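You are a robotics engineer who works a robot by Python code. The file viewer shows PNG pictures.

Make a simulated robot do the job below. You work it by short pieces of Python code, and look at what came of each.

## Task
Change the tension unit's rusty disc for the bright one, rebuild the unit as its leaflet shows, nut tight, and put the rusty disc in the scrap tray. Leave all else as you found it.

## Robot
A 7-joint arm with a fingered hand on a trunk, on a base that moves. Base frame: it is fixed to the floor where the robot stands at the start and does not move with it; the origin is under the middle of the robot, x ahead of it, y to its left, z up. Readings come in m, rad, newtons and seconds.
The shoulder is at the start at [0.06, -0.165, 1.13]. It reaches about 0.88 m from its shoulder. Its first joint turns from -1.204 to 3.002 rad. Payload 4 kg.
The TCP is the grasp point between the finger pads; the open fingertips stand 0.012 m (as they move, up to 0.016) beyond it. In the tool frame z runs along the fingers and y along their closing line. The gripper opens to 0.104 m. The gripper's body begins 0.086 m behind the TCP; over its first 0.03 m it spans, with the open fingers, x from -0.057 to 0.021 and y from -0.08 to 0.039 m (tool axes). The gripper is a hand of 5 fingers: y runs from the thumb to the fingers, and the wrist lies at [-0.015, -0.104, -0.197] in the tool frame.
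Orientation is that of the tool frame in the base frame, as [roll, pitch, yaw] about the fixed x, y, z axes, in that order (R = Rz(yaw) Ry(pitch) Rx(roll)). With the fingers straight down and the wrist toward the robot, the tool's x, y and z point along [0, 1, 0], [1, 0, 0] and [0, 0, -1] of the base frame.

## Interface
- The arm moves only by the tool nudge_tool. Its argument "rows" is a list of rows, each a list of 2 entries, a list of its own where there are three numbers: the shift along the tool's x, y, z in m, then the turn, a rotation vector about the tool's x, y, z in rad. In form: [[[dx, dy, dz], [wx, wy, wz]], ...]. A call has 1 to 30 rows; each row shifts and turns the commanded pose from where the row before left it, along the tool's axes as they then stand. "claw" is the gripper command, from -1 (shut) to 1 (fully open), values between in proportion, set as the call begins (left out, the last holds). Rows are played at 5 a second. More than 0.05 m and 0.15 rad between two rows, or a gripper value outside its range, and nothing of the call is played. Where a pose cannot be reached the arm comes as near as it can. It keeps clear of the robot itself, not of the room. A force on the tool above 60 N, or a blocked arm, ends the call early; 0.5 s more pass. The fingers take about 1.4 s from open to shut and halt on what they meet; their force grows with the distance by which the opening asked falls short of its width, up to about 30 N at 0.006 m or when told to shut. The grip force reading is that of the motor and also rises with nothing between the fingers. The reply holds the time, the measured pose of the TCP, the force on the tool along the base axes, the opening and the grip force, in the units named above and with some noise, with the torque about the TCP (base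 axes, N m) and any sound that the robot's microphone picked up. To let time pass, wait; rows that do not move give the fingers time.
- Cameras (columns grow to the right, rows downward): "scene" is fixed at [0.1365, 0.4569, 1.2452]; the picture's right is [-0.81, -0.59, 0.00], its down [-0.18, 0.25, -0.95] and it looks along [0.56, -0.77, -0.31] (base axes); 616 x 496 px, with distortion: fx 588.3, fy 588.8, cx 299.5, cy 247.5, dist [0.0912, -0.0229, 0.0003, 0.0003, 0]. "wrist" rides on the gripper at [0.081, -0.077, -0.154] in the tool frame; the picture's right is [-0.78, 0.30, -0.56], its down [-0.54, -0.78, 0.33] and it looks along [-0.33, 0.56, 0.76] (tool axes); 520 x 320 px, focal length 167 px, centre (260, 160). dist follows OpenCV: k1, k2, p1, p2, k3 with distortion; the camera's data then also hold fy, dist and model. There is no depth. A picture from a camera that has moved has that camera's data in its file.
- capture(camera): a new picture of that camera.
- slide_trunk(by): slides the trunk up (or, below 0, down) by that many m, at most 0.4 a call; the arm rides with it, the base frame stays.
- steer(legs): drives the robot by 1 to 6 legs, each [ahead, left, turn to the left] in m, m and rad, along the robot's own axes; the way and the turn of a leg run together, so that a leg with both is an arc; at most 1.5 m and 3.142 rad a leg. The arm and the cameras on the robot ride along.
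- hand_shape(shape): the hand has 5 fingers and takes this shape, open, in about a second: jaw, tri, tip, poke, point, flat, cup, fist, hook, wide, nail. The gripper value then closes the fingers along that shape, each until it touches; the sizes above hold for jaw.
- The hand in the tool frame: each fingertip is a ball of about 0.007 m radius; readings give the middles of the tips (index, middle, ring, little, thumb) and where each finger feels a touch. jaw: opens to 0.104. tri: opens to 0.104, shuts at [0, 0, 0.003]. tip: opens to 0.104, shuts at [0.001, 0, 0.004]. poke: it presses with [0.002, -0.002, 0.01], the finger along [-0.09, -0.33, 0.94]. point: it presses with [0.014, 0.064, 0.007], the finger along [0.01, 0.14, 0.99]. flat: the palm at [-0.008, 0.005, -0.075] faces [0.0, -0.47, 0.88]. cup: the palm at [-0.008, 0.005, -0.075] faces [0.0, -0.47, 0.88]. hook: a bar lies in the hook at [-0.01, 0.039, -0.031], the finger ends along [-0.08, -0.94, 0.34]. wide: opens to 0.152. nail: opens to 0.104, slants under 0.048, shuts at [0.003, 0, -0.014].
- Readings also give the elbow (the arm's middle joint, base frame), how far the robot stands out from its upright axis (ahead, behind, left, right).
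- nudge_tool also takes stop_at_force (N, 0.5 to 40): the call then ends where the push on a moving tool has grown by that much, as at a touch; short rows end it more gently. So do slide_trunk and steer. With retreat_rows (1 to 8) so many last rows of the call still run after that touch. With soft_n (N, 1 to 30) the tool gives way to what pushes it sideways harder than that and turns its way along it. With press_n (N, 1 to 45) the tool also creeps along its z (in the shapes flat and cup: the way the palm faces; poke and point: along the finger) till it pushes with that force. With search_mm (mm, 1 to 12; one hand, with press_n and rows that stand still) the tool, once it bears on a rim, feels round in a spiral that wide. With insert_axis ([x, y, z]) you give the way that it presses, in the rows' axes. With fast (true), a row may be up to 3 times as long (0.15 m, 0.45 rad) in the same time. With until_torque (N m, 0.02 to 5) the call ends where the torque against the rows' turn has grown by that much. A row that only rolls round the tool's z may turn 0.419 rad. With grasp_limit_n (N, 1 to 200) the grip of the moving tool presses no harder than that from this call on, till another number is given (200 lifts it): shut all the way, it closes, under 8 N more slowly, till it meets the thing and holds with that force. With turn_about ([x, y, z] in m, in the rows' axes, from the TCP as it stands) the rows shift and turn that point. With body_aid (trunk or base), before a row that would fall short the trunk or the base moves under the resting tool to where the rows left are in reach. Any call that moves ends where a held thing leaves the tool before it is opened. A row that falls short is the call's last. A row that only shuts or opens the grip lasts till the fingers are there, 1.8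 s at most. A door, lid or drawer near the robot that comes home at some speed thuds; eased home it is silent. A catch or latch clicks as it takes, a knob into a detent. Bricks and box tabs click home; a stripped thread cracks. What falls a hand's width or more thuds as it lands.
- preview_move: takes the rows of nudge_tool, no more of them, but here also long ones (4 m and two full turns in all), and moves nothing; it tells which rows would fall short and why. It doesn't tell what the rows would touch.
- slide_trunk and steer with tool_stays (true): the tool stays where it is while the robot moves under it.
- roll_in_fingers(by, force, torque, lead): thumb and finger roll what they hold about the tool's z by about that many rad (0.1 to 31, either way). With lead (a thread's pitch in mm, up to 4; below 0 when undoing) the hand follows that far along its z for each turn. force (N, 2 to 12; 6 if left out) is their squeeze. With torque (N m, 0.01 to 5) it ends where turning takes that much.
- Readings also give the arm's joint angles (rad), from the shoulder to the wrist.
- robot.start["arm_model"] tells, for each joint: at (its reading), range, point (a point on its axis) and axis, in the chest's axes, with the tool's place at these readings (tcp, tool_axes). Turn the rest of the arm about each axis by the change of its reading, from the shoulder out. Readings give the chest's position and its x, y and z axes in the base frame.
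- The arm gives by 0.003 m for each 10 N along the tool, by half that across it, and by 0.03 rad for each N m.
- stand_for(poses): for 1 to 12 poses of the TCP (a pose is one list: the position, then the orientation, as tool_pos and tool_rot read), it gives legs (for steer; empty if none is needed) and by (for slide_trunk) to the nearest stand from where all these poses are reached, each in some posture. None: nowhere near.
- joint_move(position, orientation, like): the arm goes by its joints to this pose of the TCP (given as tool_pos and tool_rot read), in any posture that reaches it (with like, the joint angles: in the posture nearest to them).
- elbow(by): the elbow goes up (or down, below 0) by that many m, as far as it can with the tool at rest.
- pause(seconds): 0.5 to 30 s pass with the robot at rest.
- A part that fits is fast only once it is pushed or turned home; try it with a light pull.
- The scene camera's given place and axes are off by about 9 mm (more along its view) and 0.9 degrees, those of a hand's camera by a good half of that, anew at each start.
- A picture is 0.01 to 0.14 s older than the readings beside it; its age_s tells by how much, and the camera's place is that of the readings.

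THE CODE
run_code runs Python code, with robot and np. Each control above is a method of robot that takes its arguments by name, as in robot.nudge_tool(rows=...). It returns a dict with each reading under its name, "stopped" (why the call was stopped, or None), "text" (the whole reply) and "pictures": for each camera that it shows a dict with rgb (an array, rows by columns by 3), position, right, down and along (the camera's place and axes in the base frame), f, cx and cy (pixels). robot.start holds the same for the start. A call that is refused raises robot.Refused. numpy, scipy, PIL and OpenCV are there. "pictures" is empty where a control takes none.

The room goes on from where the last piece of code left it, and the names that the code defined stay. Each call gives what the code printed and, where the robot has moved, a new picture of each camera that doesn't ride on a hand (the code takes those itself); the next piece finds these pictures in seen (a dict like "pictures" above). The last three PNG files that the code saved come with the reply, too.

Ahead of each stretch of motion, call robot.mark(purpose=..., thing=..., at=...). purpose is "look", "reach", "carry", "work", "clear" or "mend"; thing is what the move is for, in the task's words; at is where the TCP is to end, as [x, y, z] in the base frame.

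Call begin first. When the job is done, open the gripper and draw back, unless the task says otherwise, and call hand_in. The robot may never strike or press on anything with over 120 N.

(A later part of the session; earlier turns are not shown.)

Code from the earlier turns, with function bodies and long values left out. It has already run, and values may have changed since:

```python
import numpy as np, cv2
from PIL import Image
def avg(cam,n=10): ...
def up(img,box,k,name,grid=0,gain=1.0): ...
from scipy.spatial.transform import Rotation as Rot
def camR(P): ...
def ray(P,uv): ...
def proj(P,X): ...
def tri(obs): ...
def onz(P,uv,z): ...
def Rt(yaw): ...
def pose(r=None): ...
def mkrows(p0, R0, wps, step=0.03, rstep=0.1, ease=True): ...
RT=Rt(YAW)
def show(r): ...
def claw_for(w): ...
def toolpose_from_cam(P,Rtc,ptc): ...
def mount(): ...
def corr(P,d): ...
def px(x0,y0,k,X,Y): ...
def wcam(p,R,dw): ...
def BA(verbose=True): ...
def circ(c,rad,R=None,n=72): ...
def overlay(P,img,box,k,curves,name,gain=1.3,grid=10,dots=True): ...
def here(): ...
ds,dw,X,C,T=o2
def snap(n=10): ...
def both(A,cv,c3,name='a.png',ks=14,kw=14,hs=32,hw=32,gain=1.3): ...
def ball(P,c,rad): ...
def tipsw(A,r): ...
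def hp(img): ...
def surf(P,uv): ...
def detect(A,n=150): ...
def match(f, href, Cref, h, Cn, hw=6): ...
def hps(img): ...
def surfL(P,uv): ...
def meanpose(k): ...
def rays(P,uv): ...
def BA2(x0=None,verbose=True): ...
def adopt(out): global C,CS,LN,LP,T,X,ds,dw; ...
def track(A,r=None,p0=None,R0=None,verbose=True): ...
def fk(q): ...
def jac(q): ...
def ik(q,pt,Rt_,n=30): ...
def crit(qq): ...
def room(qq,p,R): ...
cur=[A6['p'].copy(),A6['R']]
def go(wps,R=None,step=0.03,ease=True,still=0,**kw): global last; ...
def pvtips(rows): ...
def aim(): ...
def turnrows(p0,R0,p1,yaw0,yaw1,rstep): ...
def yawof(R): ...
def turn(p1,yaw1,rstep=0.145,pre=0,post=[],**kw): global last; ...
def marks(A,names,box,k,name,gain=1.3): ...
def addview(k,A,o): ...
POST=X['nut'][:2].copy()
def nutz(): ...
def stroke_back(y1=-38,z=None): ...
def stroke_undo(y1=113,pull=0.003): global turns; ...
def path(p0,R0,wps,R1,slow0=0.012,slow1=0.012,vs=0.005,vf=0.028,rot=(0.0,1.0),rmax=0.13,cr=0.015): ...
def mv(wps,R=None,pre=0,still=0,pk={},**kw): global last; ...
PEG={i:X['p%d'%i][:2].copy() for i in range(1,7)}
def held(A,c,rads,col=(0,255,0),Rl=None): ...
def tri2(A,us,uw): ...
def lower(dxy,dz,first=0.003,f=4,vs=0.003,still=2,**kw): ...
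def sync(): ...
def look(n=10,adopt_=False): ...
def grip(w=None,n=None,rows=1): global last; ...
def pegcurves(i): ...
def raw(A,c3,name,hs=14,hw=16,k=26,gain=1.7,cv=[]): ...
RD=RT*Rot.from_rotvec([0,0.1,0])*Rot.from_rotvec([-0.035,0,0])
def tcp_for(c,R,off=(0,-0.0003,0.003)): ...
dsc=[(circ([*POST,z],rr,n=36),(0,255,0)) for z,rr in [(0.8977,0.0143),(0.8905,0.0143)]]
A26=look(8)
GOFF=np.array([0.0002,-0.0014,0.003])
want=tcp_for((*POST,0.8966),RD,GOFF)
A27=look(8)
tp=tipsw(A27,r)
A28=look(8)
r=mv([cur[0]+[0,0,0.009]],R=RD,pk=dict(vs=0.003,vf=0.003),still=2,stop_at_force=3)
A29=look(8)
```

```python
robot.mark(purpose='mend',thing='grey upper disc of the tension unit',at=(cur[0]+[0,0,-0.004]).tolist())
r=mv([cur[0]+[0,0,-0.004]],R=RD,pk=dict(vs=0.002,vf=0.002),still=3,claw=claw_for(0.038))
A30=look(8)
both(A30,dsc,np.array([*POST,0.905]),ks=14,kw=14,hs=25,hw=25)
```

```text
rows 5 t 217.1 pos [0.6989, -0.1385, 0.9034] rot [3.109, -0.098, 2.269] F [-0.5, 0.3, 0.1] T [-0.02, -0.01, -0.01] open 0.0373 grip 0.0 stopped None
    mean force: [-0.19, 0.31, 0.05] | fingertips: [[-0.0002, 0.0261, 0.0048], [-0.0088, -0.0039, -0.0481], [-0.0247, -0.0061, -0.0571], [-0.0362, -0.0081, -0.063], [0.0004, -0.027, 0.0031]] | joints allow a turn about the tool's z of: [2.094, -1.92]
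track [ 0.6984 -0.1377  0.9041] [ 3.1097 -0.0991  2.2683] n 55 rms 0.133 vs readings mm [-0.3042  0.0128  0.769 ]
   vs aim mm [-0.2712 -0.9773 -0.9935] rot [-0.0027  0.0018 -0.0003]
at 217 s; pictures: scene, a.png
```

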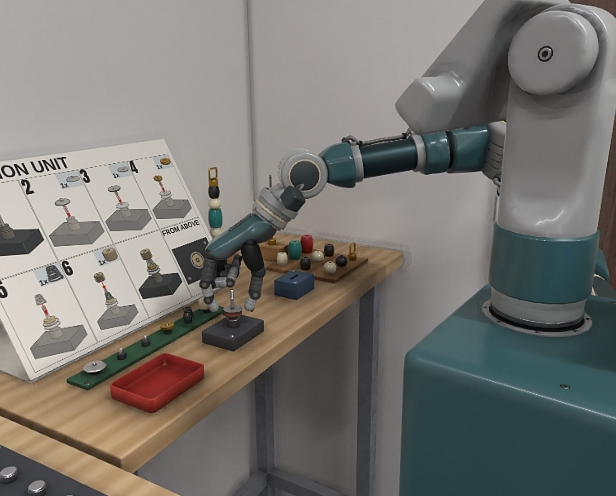

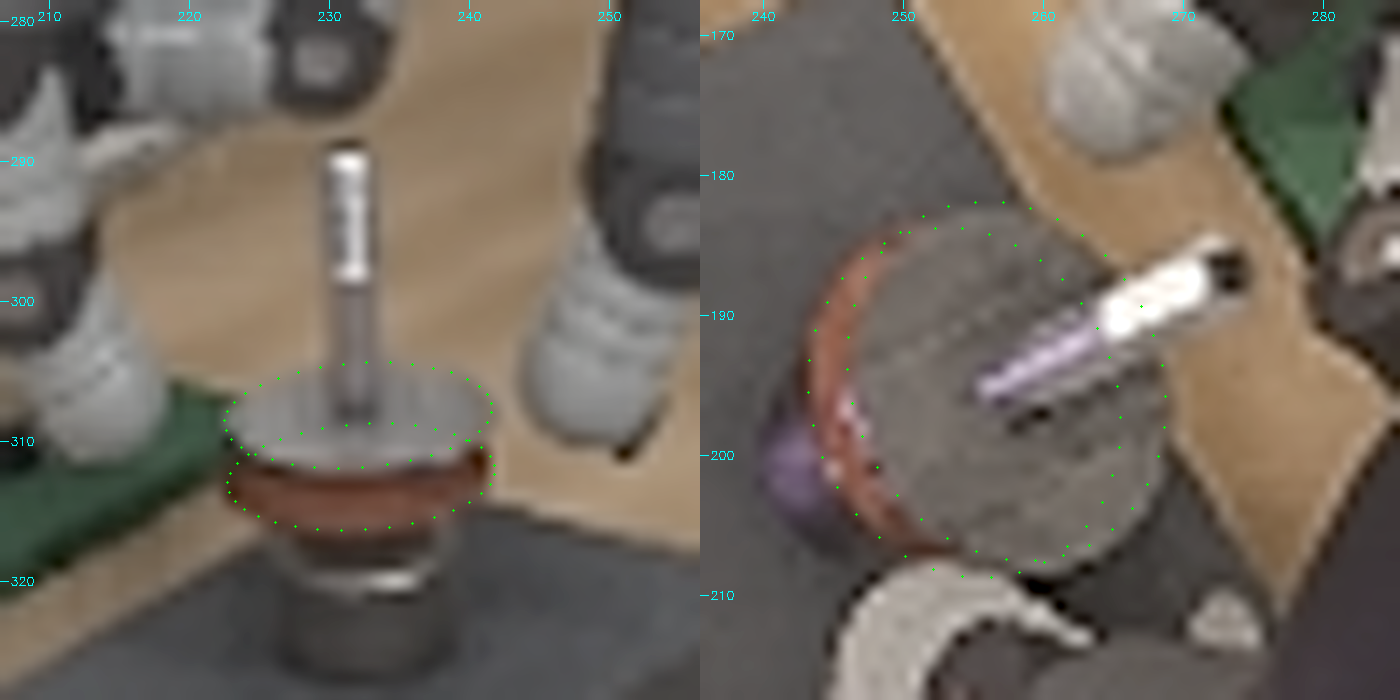

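```python
r=robot.hand_shape(shape='nail'); last=r; show(r)
r=grip(0.040)
A31=look(10)
tp=tipsw(A31,r); print(tp[0],tp[4])
both(A31,[(np.array([tp[0],tp[4]]),(255,0,0))],np.array([*POST,0.915]),ks=11,kw=10,hs=35,hw=38) if False else None
raw(A31,np.array([*POST,0.915]),'a.png',hs=34,hw=34,k=11,gain=1.4,cv=[(np.array([tp[0],tp[4]]),(255,0,0))])
```

```text
t 218.0 pos [0.6989, -0.1385, 0.9035] rot [3.109, -0.098, 2.269] F [-0.5, 0.0, -0.3] T [0.03, 0.01, -0.03] open 0.0971 grip 0.1 stopped None
    fingertips: [[-0.0007, 0.0576, 0.003], [-0.0088, -0.0039, -0.0481], [-0.0244, -0.0069, -0.0556], [-0.0362, -0.008, -0.0615], [0.0009, -0.0589, 0.0023]]
t 220.0 pos [0.6989, -0.1385, 0.9035] rot [3.109, -0.098, 2.269] F [0.2, 0.2, -0.8] T [-0.02, 0.02, -0.02] open 0.0403 grip 0.1 stopped None
    mean force: [0.08, -0.05, 0.21] | fingertips: [[0.0016, 0.0275, -0.0135], [-0.0088, -0.0039, -0.0481], [-0.0244, -0.0069, -0.0556], [-0.0362, -0.008, -0.0615], [0.0007, -0.0266, -0.015]] | joints allow a turn about the tool's z of: [2.094, -1.92]
track [ 0.6984 -0.1378  0.9042] [ 3.1097 -0.099   2.2682] n 55 rms 0.135 vs readings mm [-0.2825 -0.0164  0.7603]
   vs aim mm [-0.238  -1.0104 -0.9445] rot [-0.0027  0.0017 -0.0004]
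[ 0.7191 -0.1203  0.9186] [ 0.6782 -0.1557  0.9183]
at 220 s; pictures: scene, a.png
```

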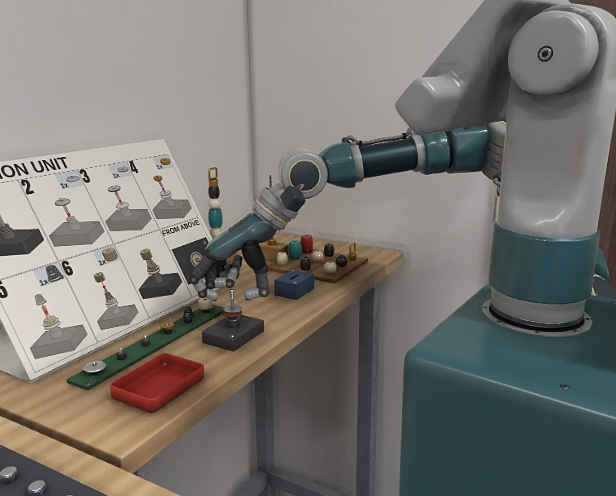

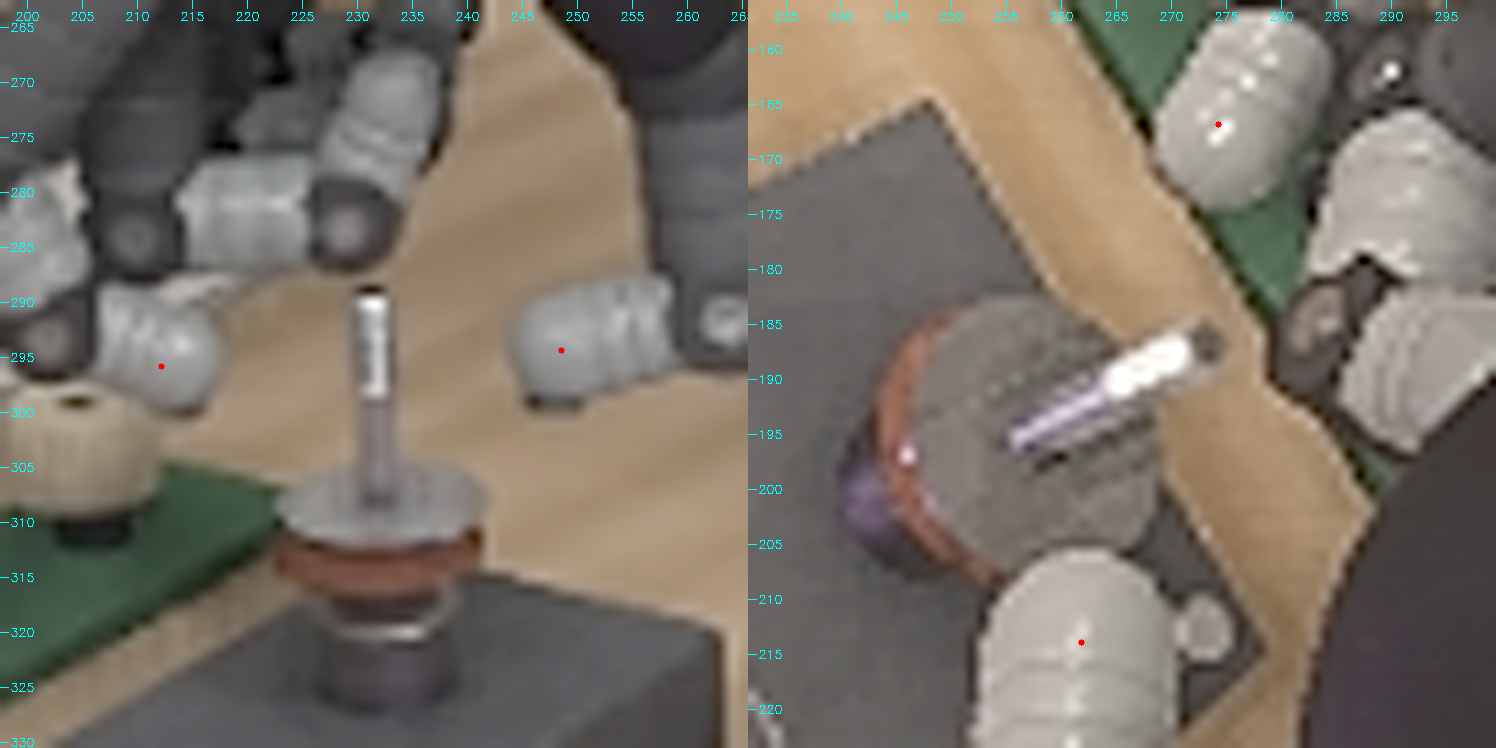

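```python
Sx=avg('scene',30)['rgb']
a=up(Sx,(200,284,224,306),32,None,5,1.4); b=up(Sx,(238,284,262,306),32,None,5,1.4)
Image.fromarray(np.hstack([a,b])).save('a.png')
up(A31['W'],(245,150,295,232),13,'b.png',5,1.2)
```

```text
at 220 s; pictures: a.png, b.png
```

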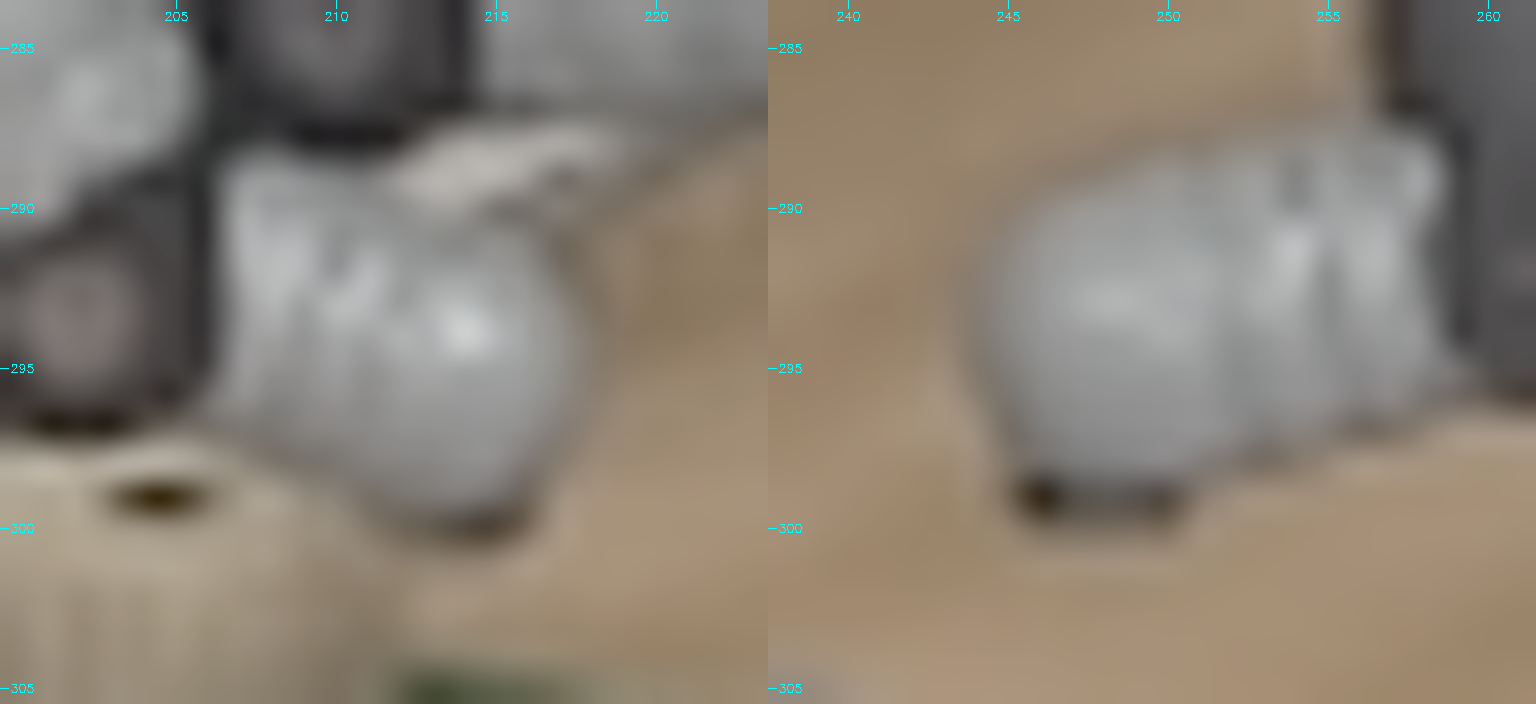

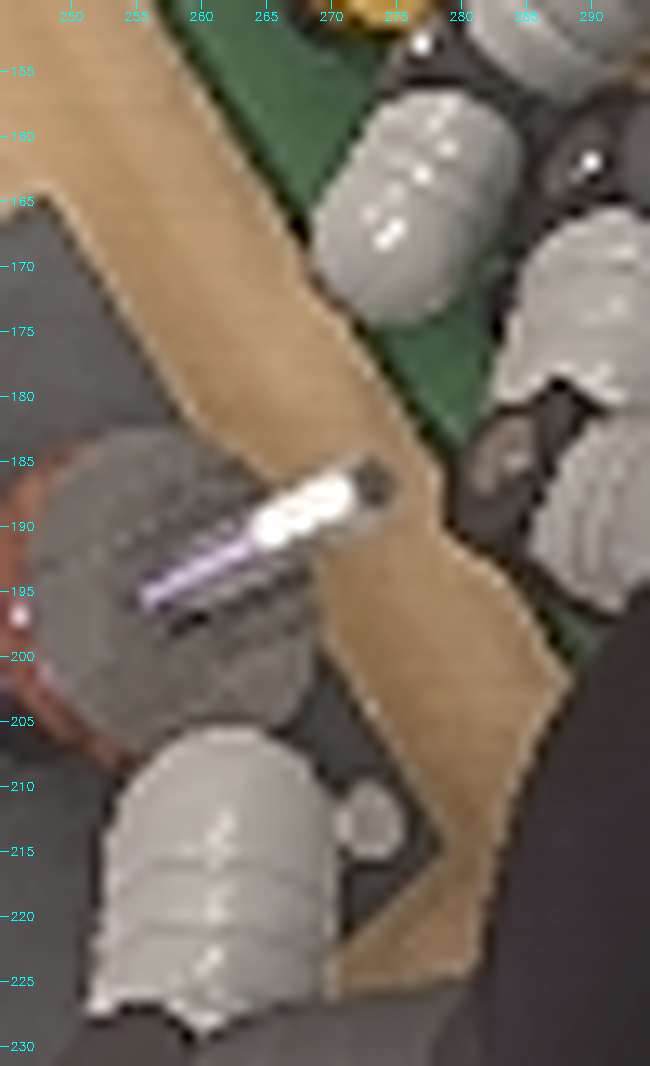

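```python
Bi=tri2(A31,(213.2,294.9),(274.5,168.7)); Bt=tri2(A31,(248.6,294.0),(261.7,213.8))
NOFF=A31['R'].inv().apply((Bi+Bt)/2-A31['p']); print('mid',NOFF)
RN=RT*Rot.from_rotvec([0,0.05,0])*Rot.from_rotvec([-0.028,0,0])
NOFF=NOFF+[0.0005,0,0]
want=tcp_for((*POST,0.9017),RN,NOFF); print(want)
robot.mark(purpose='reach',thing='grey upper disc of the tension unit',at=want.tolist())
tg=want+[0.0004,0.0008,0.0002]
r=mv([np.r_[tg[:2],cur[0][2]-0.003],tg],R=RN,pk=dict(vs=0.004,vf=0.004,cr=0.001),stop_at_force=4)
A32=look(10); print('off mm',(A32['p']-want)*1000)
raw(A32,np.array([*POST,0.905]),'a.png',hs=27,hw=28,k=14,gain=1.4,cv=dsc)
```

```text
point [ 0.7182 -0.1222  0.9192] miss [0.0005, 0.0005] in tool mm [  0.7607  25.5859 -14.2418]
point [ 0.6778 -0.1555  0.919 ] miss [0.0001, 0.0001] in tool mm [  1.1429 -26.7626 -15.652 ]
mid [ 0.001  -0.0006 -0.0149]
[ 0.698  -0.1383  0.8867]
rows 5 t 221.5 pos [0.6988, -0.1378, 0.8862] rot [3.114, -0.054, 2.268] F [0.3, 0.6, -0.1] T [-0.02, -0.01, 0.01] open 0.0403 grip 0.0 stopped None
    fingertips: [[0.0016, 0.0275, -0.0135], [-0.0091, -0.0037, -0.046], [-0.0244, -0.0069, -0.0556], [-0.0366, -0.0078, -0.062], [0.0009, -0.0274, -0.0152]] | joints allow a turn about the tool's z of: [1.92, -1.92]
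track [ 0.6977 -0.1381  0.8864] [ 3.1144 -0.0531  2.267 ] n 55 rms 0.143 vs readings mm [-1.3189 -1.0787  0.0572]
   vs aim mm [-0.738  -0.6055 -0.5183] rot [ 0.0018  0.0026 -0.0019]
off mm [-0.338   0.1945 -0.3183]
at 221 s; pictures: scene, a.png
```

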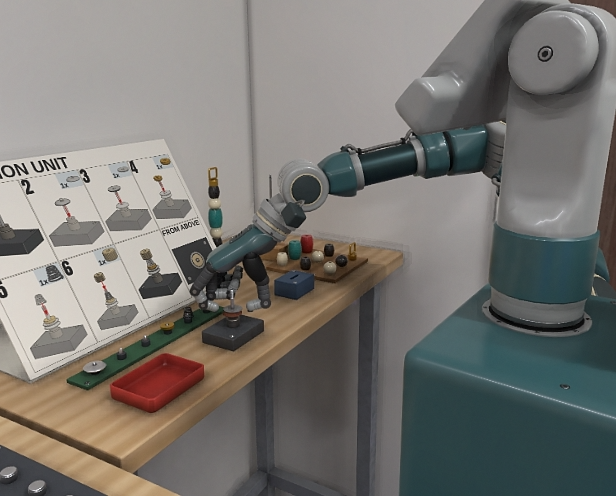

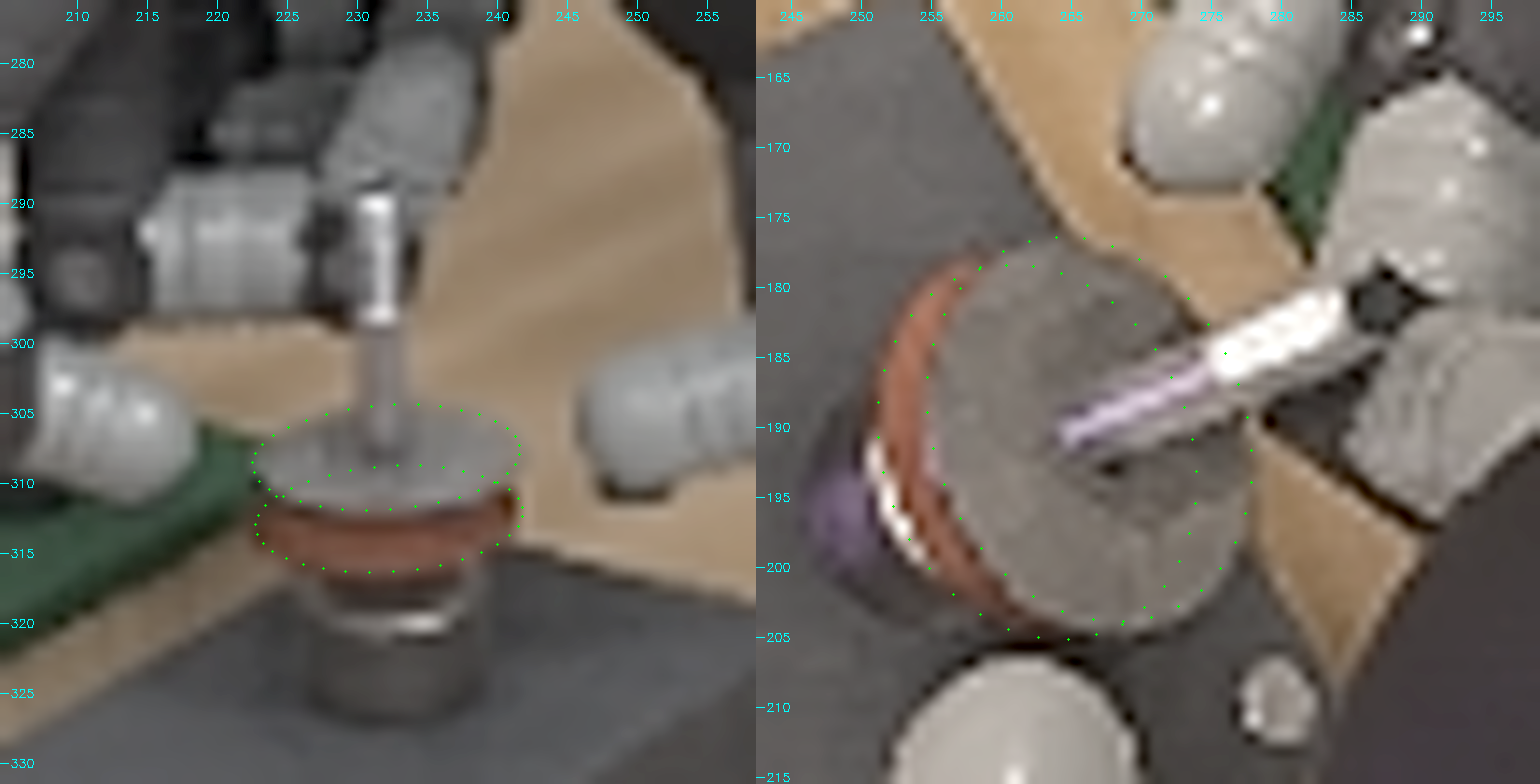

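```python
r=grip(n=4,rows=3)
A33=look(10); print('off mm',(A33['p']-want)*1000)
raw(A33,np.array([*POST,0.902]),'a.png',hs=22,hw=23,k=17,gain=1.4,cv=[])
```

```text
t 223.2 pos [0.6972, -0.1381, 0.8869] rot [3.112, -0.053, 2.267] F [0.3, -1.8, 4.0] T [0.0, 0.06, -0.02] open 0.0208 grip 4.0 stopped None
    mean force: [0.23, -0.13, 1.29] | fingertips: [[0.003, 0.0167, -0.0125], [-0.0086, -0.0045, -0.0529], [-0.0245, -0.0079, -0.0607], [-0.0363, -0.0066, -0.0668], [0.0028, -0.0192, -0.0147]] | touch: [[0.0, 0.013, -0.0088], -, -, -, [0.0031, -0.015, -0.0082]] | joints allow a turn about the tool's z of: [1.92, -1.92]
track [ 0.6981 -0.138   0.8883] [ 3.1134 -0.0536  2.2673] n 55 rms 0.146 vs readings mm [1.0446 0.0004 0.8059]
   vs aim mm [-0.2884 -0.4896  1.4253] rot [ 0.0029  0.0022 -0.0017]
off mm [0.1116 0.3104 1.6253]
at 223 s; pictures: scene, a.png
```

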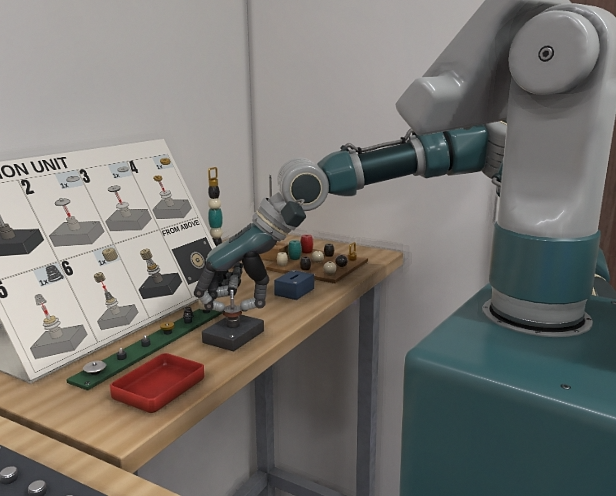

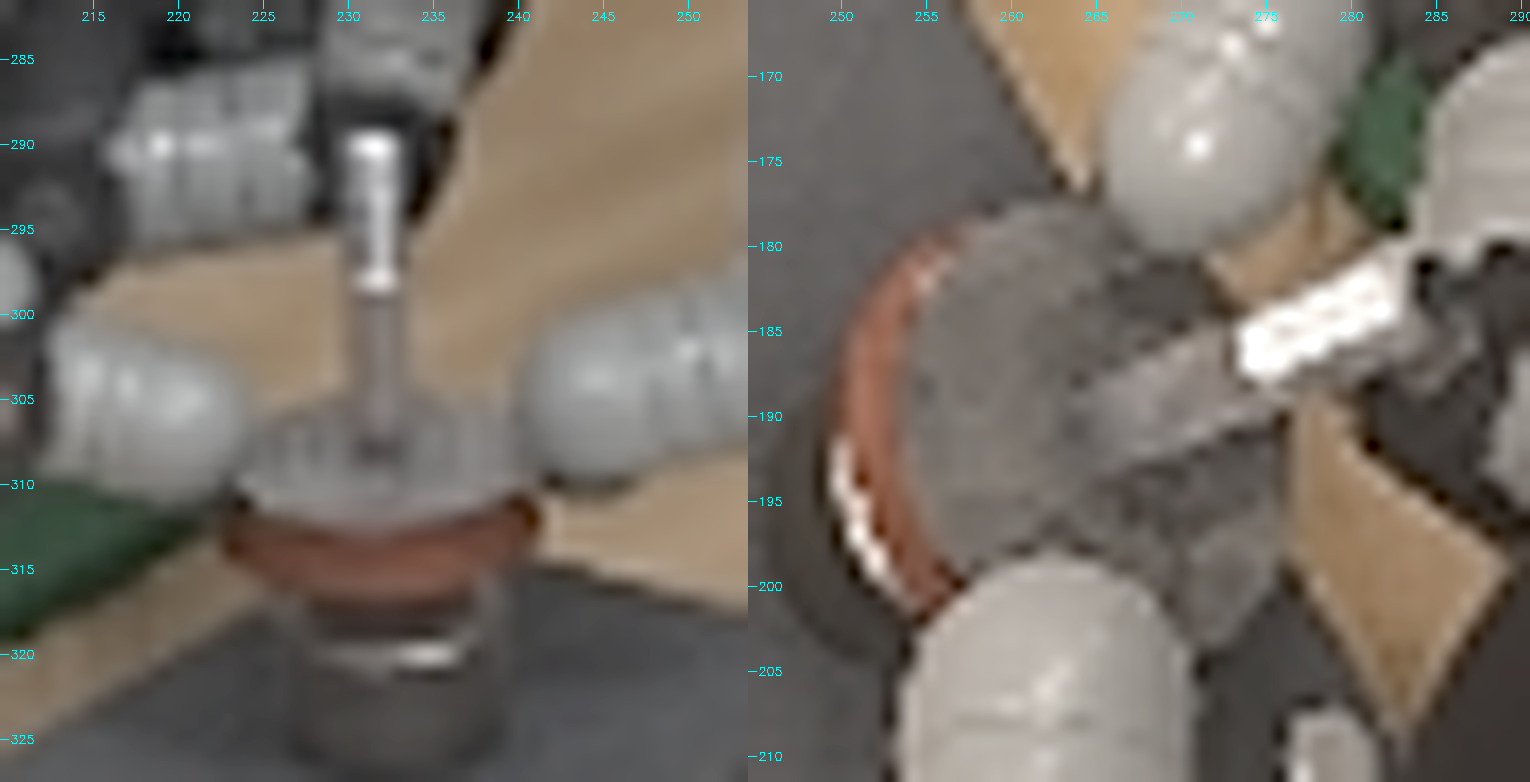

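```python
robot.mark(purpose='carry',thing='grey upper disc of the tension unit',at=[*PEG[3],0.858])
r=mv([cur[0]+[0,0,0.012]],R=RN,pk=dict(vs=0.003,vf=0.003),still=3)
A34=look(10); print('off mm',(A34['p']-want)*1000)
raw(A34,np.array([*POST,0.907]),'a.png',hs=22,hw=23,k=17,gain=1.4,cv=[])
```

```text
rows 8 t 224.9 pos [0.6982, -0.1382, 0.8987] rot [3.114, -0.053, 2.268] F [0.7, 0.3, 0.4] T [-0.02, 0.04, -0.01] open 0.0205 grip 3.8 stopped None
    mean force: [0.0, 0.64, 0.15] | fingertips: [[0.0016, 0.0167, -0.0138], [-0.0097, -0.0038, -0.0541], [-0.025, -0.006, -0.0617], [-0.0363, -0.005, -0.0688], [0.0032, -0.0195, -0.0137]] | touch: [[0.0001, 0.0133, -0.0081], -, -, -, [0.0028, -0.0151, -0.0077]] | joints allow a turn about the tool's z of: [1.92, -1.92]
track [ 0.698  -0.1382  0.899 ] [ 3.1136 -0.053   2.2679] n 55 rms 0.124 vs readings mm [-0.2584 -0.5229  0.6196]
   vs aim mm [-0.3726 -0.6767  0.0943] rot [ 0.0023  0.0019 -0.0011]
off mm [ 0.0274  0.1233 12.2943]
at 225 s; pictures: scene, a.png
```

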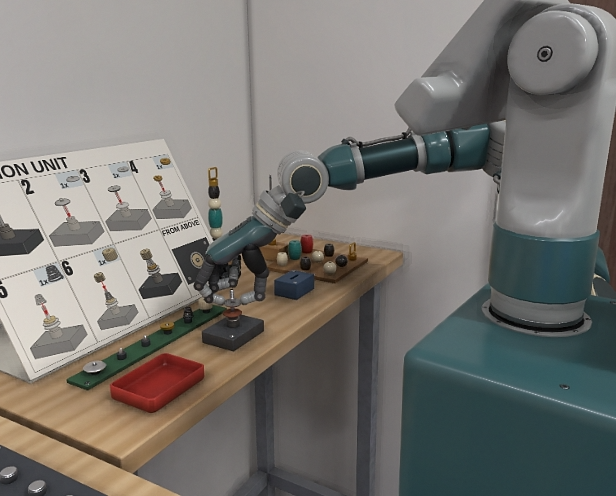

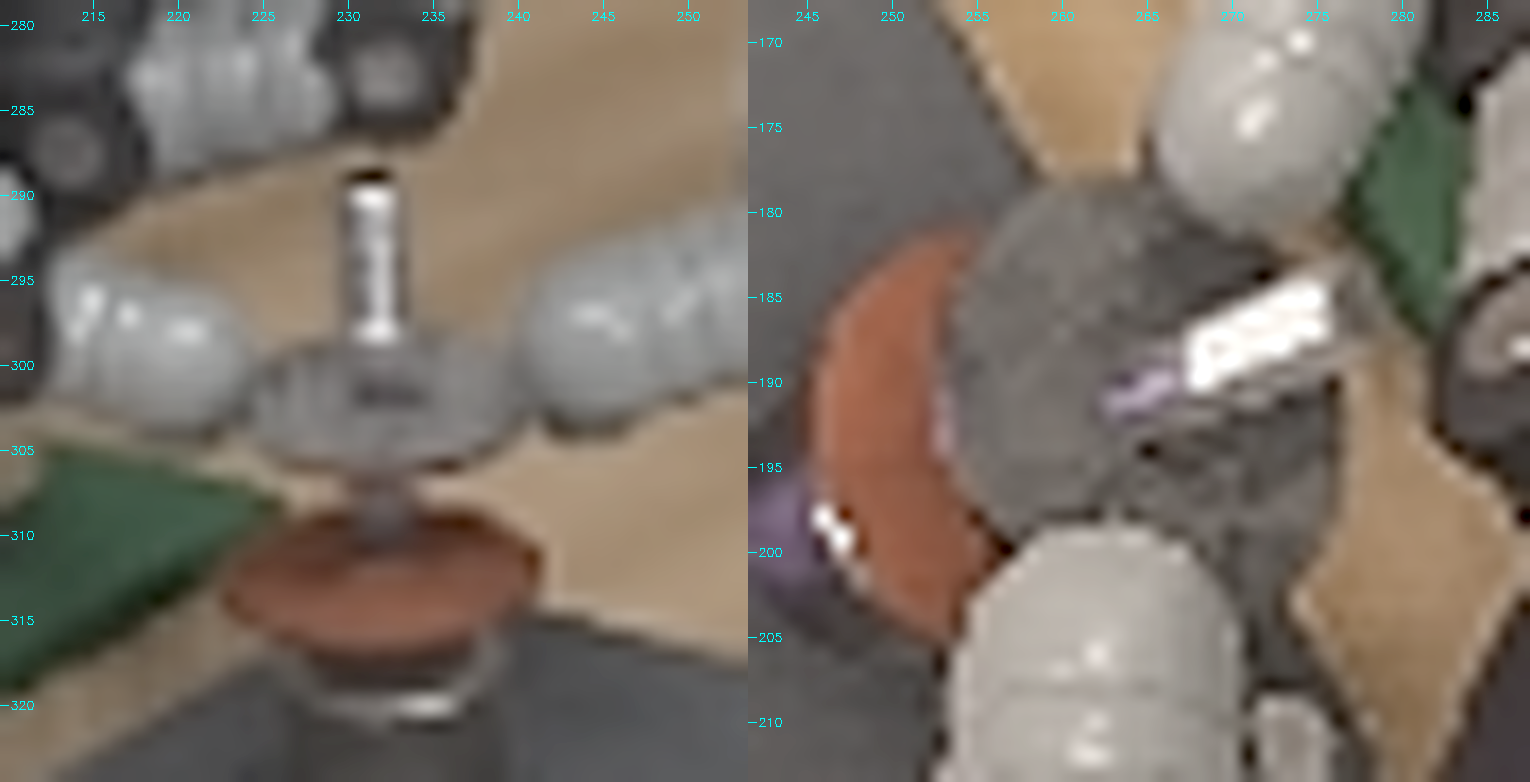

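```python
r=mv([cur[0]+[0,0.0002,0.014]],R=RN,pk=dict(vs=0.003,vf=0.003),stop_at_force=3)
A35=look(10); print('off mm',(A35['p']-want)*1000)
raw(A35,np.array([*POST,0.921]),'a.png',hs=22,hw=23,k=17,gain=1.4,cv=[])
```

```text
rows 5 t 226.3 pos [0.6993, -0.138, 0.912] rot [3.113, -0.054, 2.268] F [0.2, 0.3, -0.1] T [0.0, 0.02, 0.0] open 0.0204 grip 4.0 stopped None
    fingertips: [[0.0016, 0.0167, -0.0138], [-0.0097, -0.0038, -0.0541], [-0.025, -0.006, -0.0617], [-0.0363, -0.005, -0.0688], [0.0032, -0.0195, -0.0137]] | touch: [[-0.0004, 0.0118, -0.0076], -, -, -, [0.0034, -0.0152, -0.0076]] | joints allow a turn about the tool's z of: [1.92, -1.92]
track [ 0.6986 -0.1383  0.9117] [ 3.1141 -0.0528  2.2682] n 59 rms 0.134 vs readings mm [-0.8467 -0.3849 -0.1275]
   vs aim mm [ 0.231  -0.9777 -1.2169] rot [ 0.0018  0.0022 -0.0007]
off mm [ 0.631   0.0223 24.9831]
at 226 s; pictures: scene, a.png
```

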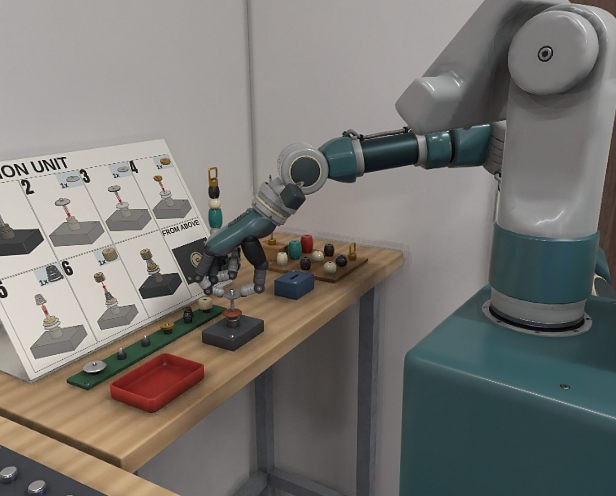

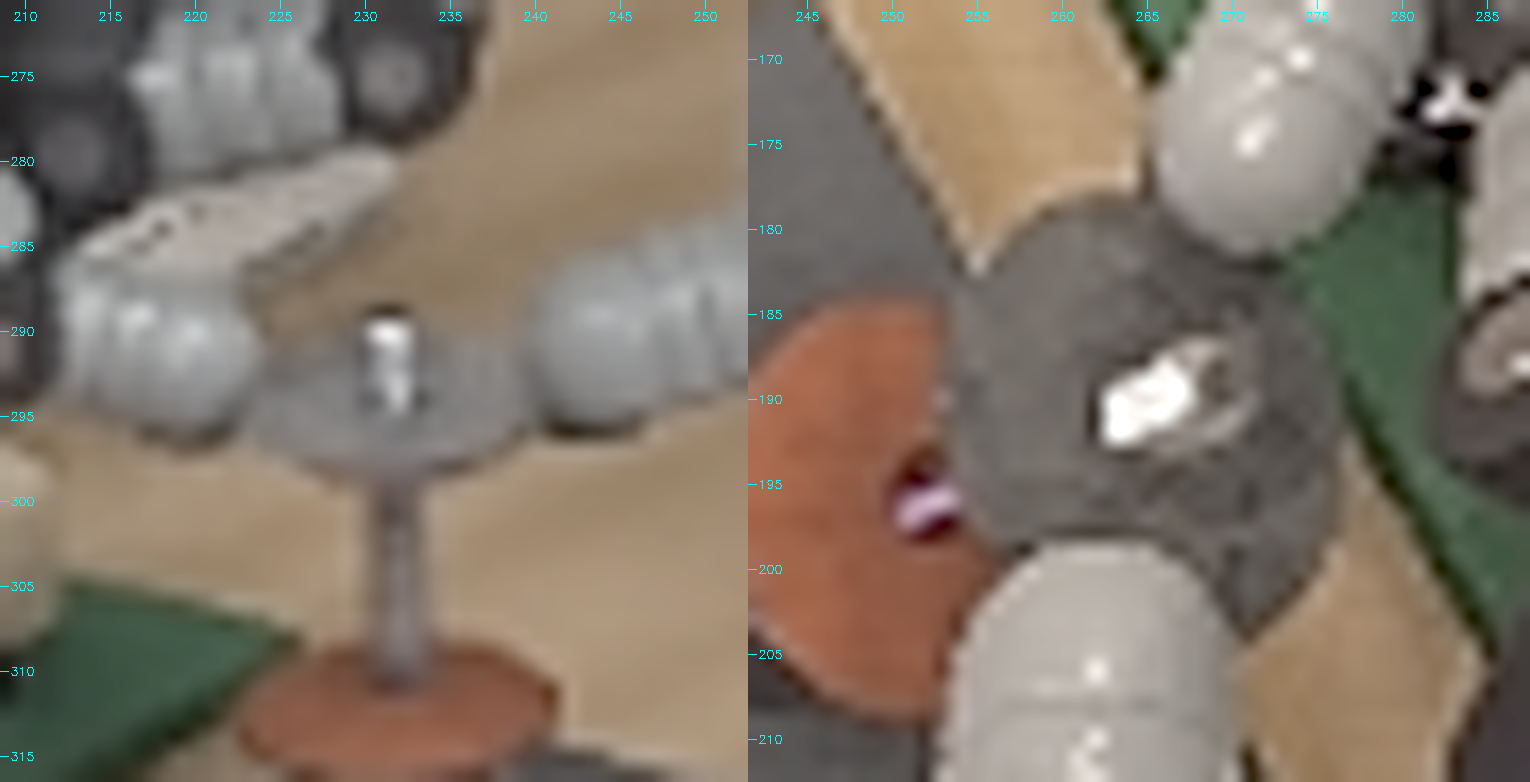

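```python
t=PEG[3]+[0.0022,0.0007]
r=mv([(cur[0][0],cur[0][1],0.942),(*t,0.925),(*t,0.8715)],R=RN,pk=dict(slow0=0.012,slow1=0.005,vs=0.004,vf=0.024,cr=0.010))
A36=look()
c0=A35['R'].inv().apply(np.array([*POST,0.9205])-A35['p']); print(c0)
Rl=A35['R'].inv()*Rot.from_euler('x',np.pi)
raw(A36,np.array([*PEG[3],0.877]),'a.png',hs=17,hw=18,k=22,cv=pegcurves(3)+held(A36,c0,[(0,0.0143),(0,0.0035)],Rl=Rl),gain=1.4)
```

```text
rows 15 t 229.7 pos [0.7815, -0.0388, 0.8713] rot [3.112, -0.054, 2.268] F [-0.9, -0.8, 0.2] T [0.0, -0.02, 0.03] open 0.0217 grip 3.8 stopped None
    fingertips: [[0.0025, 0.0172, -0.0132], [-0.0097, -0.0038, -0.0541], [-0.025, -0.006, -0.0617], [-0.0363, -0.005, -0.0688], [0.0026, -0.0206, -0.0148]] | touch: [[0.0004, 0.012, -0.0089], -, -, -, [0.0019, -0.0164, -0.0079]] | joints allow a turn about the tool's z of: [0.698, -0.698]
track [ 0.7802 -0.0379  0.8712] [ 3.1124 -0.0531  2.268 ] n 18 rms 0.21 vs readings mm [-1.1785  0.4903  0.5757]
   vs aim mm [ 0.2147 -0.8163 -0.2651] rot [ 0.0032  0.0011 -0.001 ]
[ 0.0016 -0.0013 -0.0088]
at 230 s; pictures: scene, a.png
```

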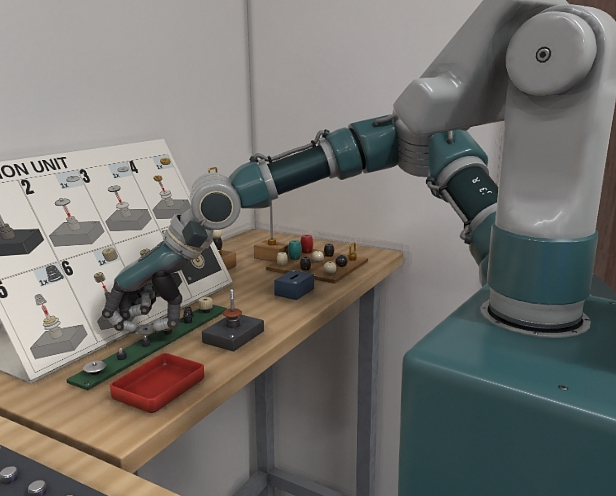

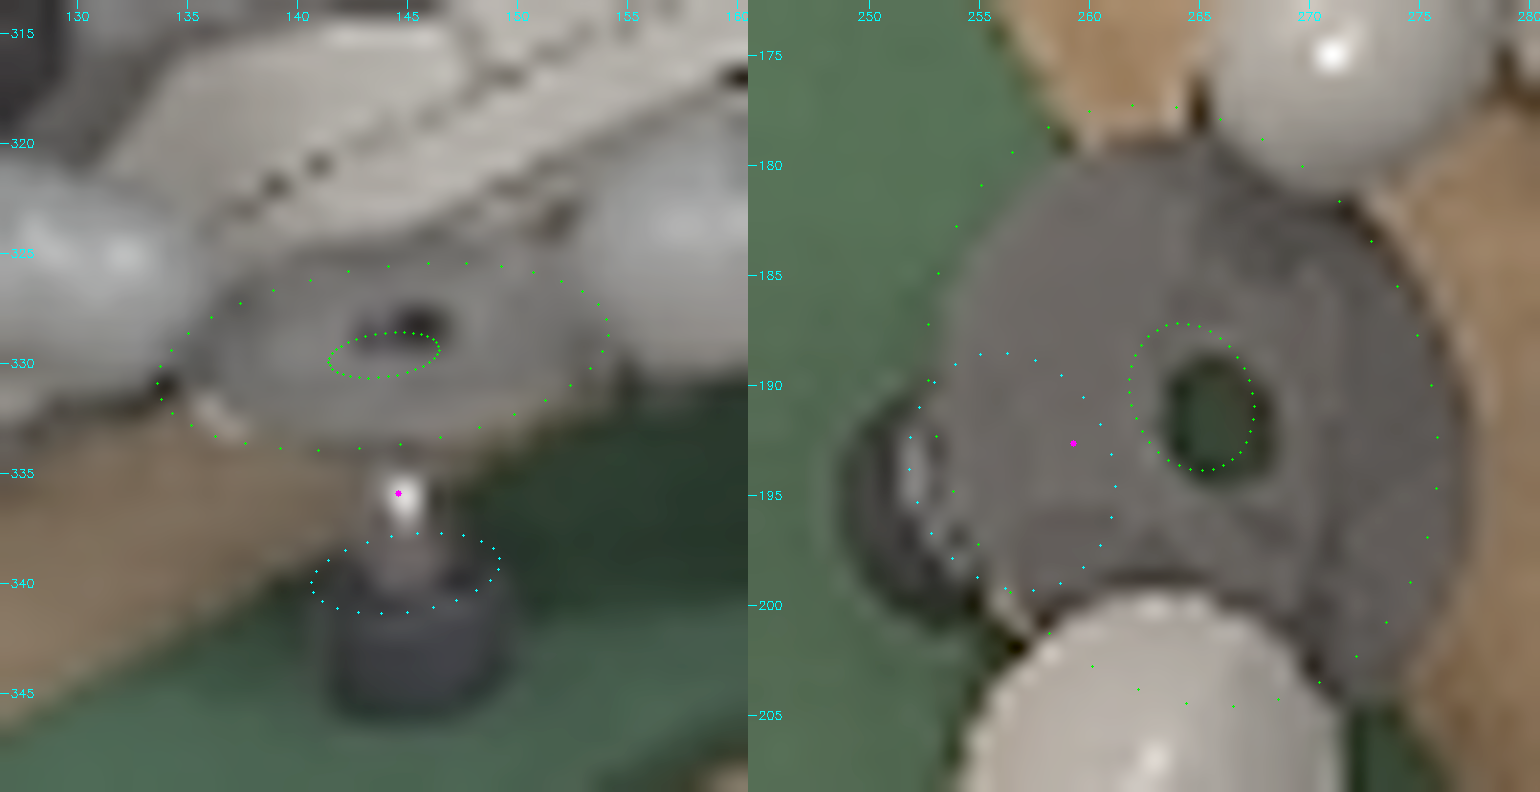

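```python
Xd=tri2(A36,(144.6,328.8),(265.6,191.5)); print((PEG[3]-Xd[:2])*1000)
raw(A36,np.array([*PEG[3],0.877]),'a.png',hs=17,hw=18,k=22,cv=pegcurves(3)+[(circ(Xd,0.0143,n=36),(0,255,0)),(circ(Xd,0.0033,n=20),(0,255,0)),(circ([*PEG[3],0.857],0.006,n=24),(255,255,0))],gain=1.4)
```

```text
point [ 0.7783 -0.0394  0.8808] miss [0.0, 0.0] in tool mm [ 0.648  -2.1024 -9.6365]
[-0.499   1.5398]
at 230 s; pictures: a.png
```

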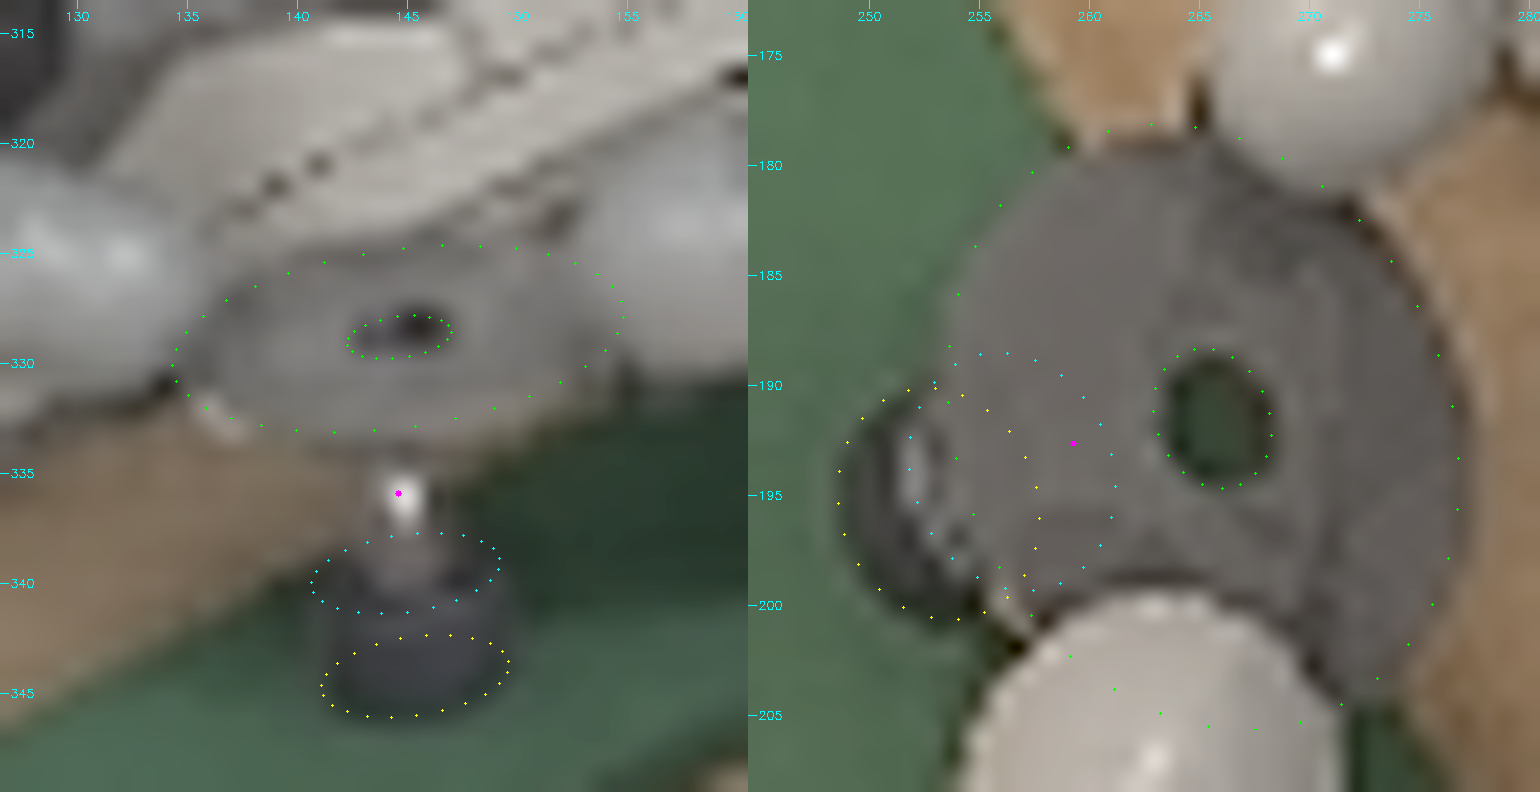

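```python
r=lower(np.array([-0.0005,0.0011]),0.0130,first=0.002,f=2.5)
A37=look()
raw(A37,np.array([*PEG[3],0.868]),'a.png',hs=17,hw=18,k=22,cv=[(circ([*PEG[3],0.8685],0.0143,n=30),(0,255,0)),(np.array([X['p3']]),(255,0,255))],gain=1.4)
v=proj(A37['CW'],np.array([*POST,0.9]))[0].round().astype(int); print(v)
up(A37['W'],(0,0,520,320),2,'b.png',20)
```

```text
rows 7 t 231.2 pos [0.7788, -0.0376, 0.8577] rot [3.113, -0.054, 2.268] F [1.1, -0.4, 0.8] T [-0.01, 0.02, 0.03] open 0.0222 grip 4.0 stopped None
    mean force: [0.76, 0.04, 1.26] | fingertips: [[0.0025, 0.0172, -0.0132], [-0.0097, -0.0038, -0.0541], [-0.025, -0.006, -0.0617], [-0.0363, -0.005, -0.0688], [0.0003, -0.0209, -0.015]] | touch: [[0.0005, 0.012, -0.0093], -, -, -, [0.0023, -0.015, -0.0086]] | joints allow a turn about the tool's z of: [0.698, -0.698]
track [ 0.7788 -0.0365  0.8585] [ 3.1134 -0.0527  2.2679] n 15 rms 0.177 vs readings mm [-0.3153  0.0705  0.5688]
   vs aim mm [-0.6559 -0.4763 -0.0358] rot [ 0.0022  0.0016 -0.001 ]
[277 421]
at 231 s; pictures: scene, a.png, b.png
```

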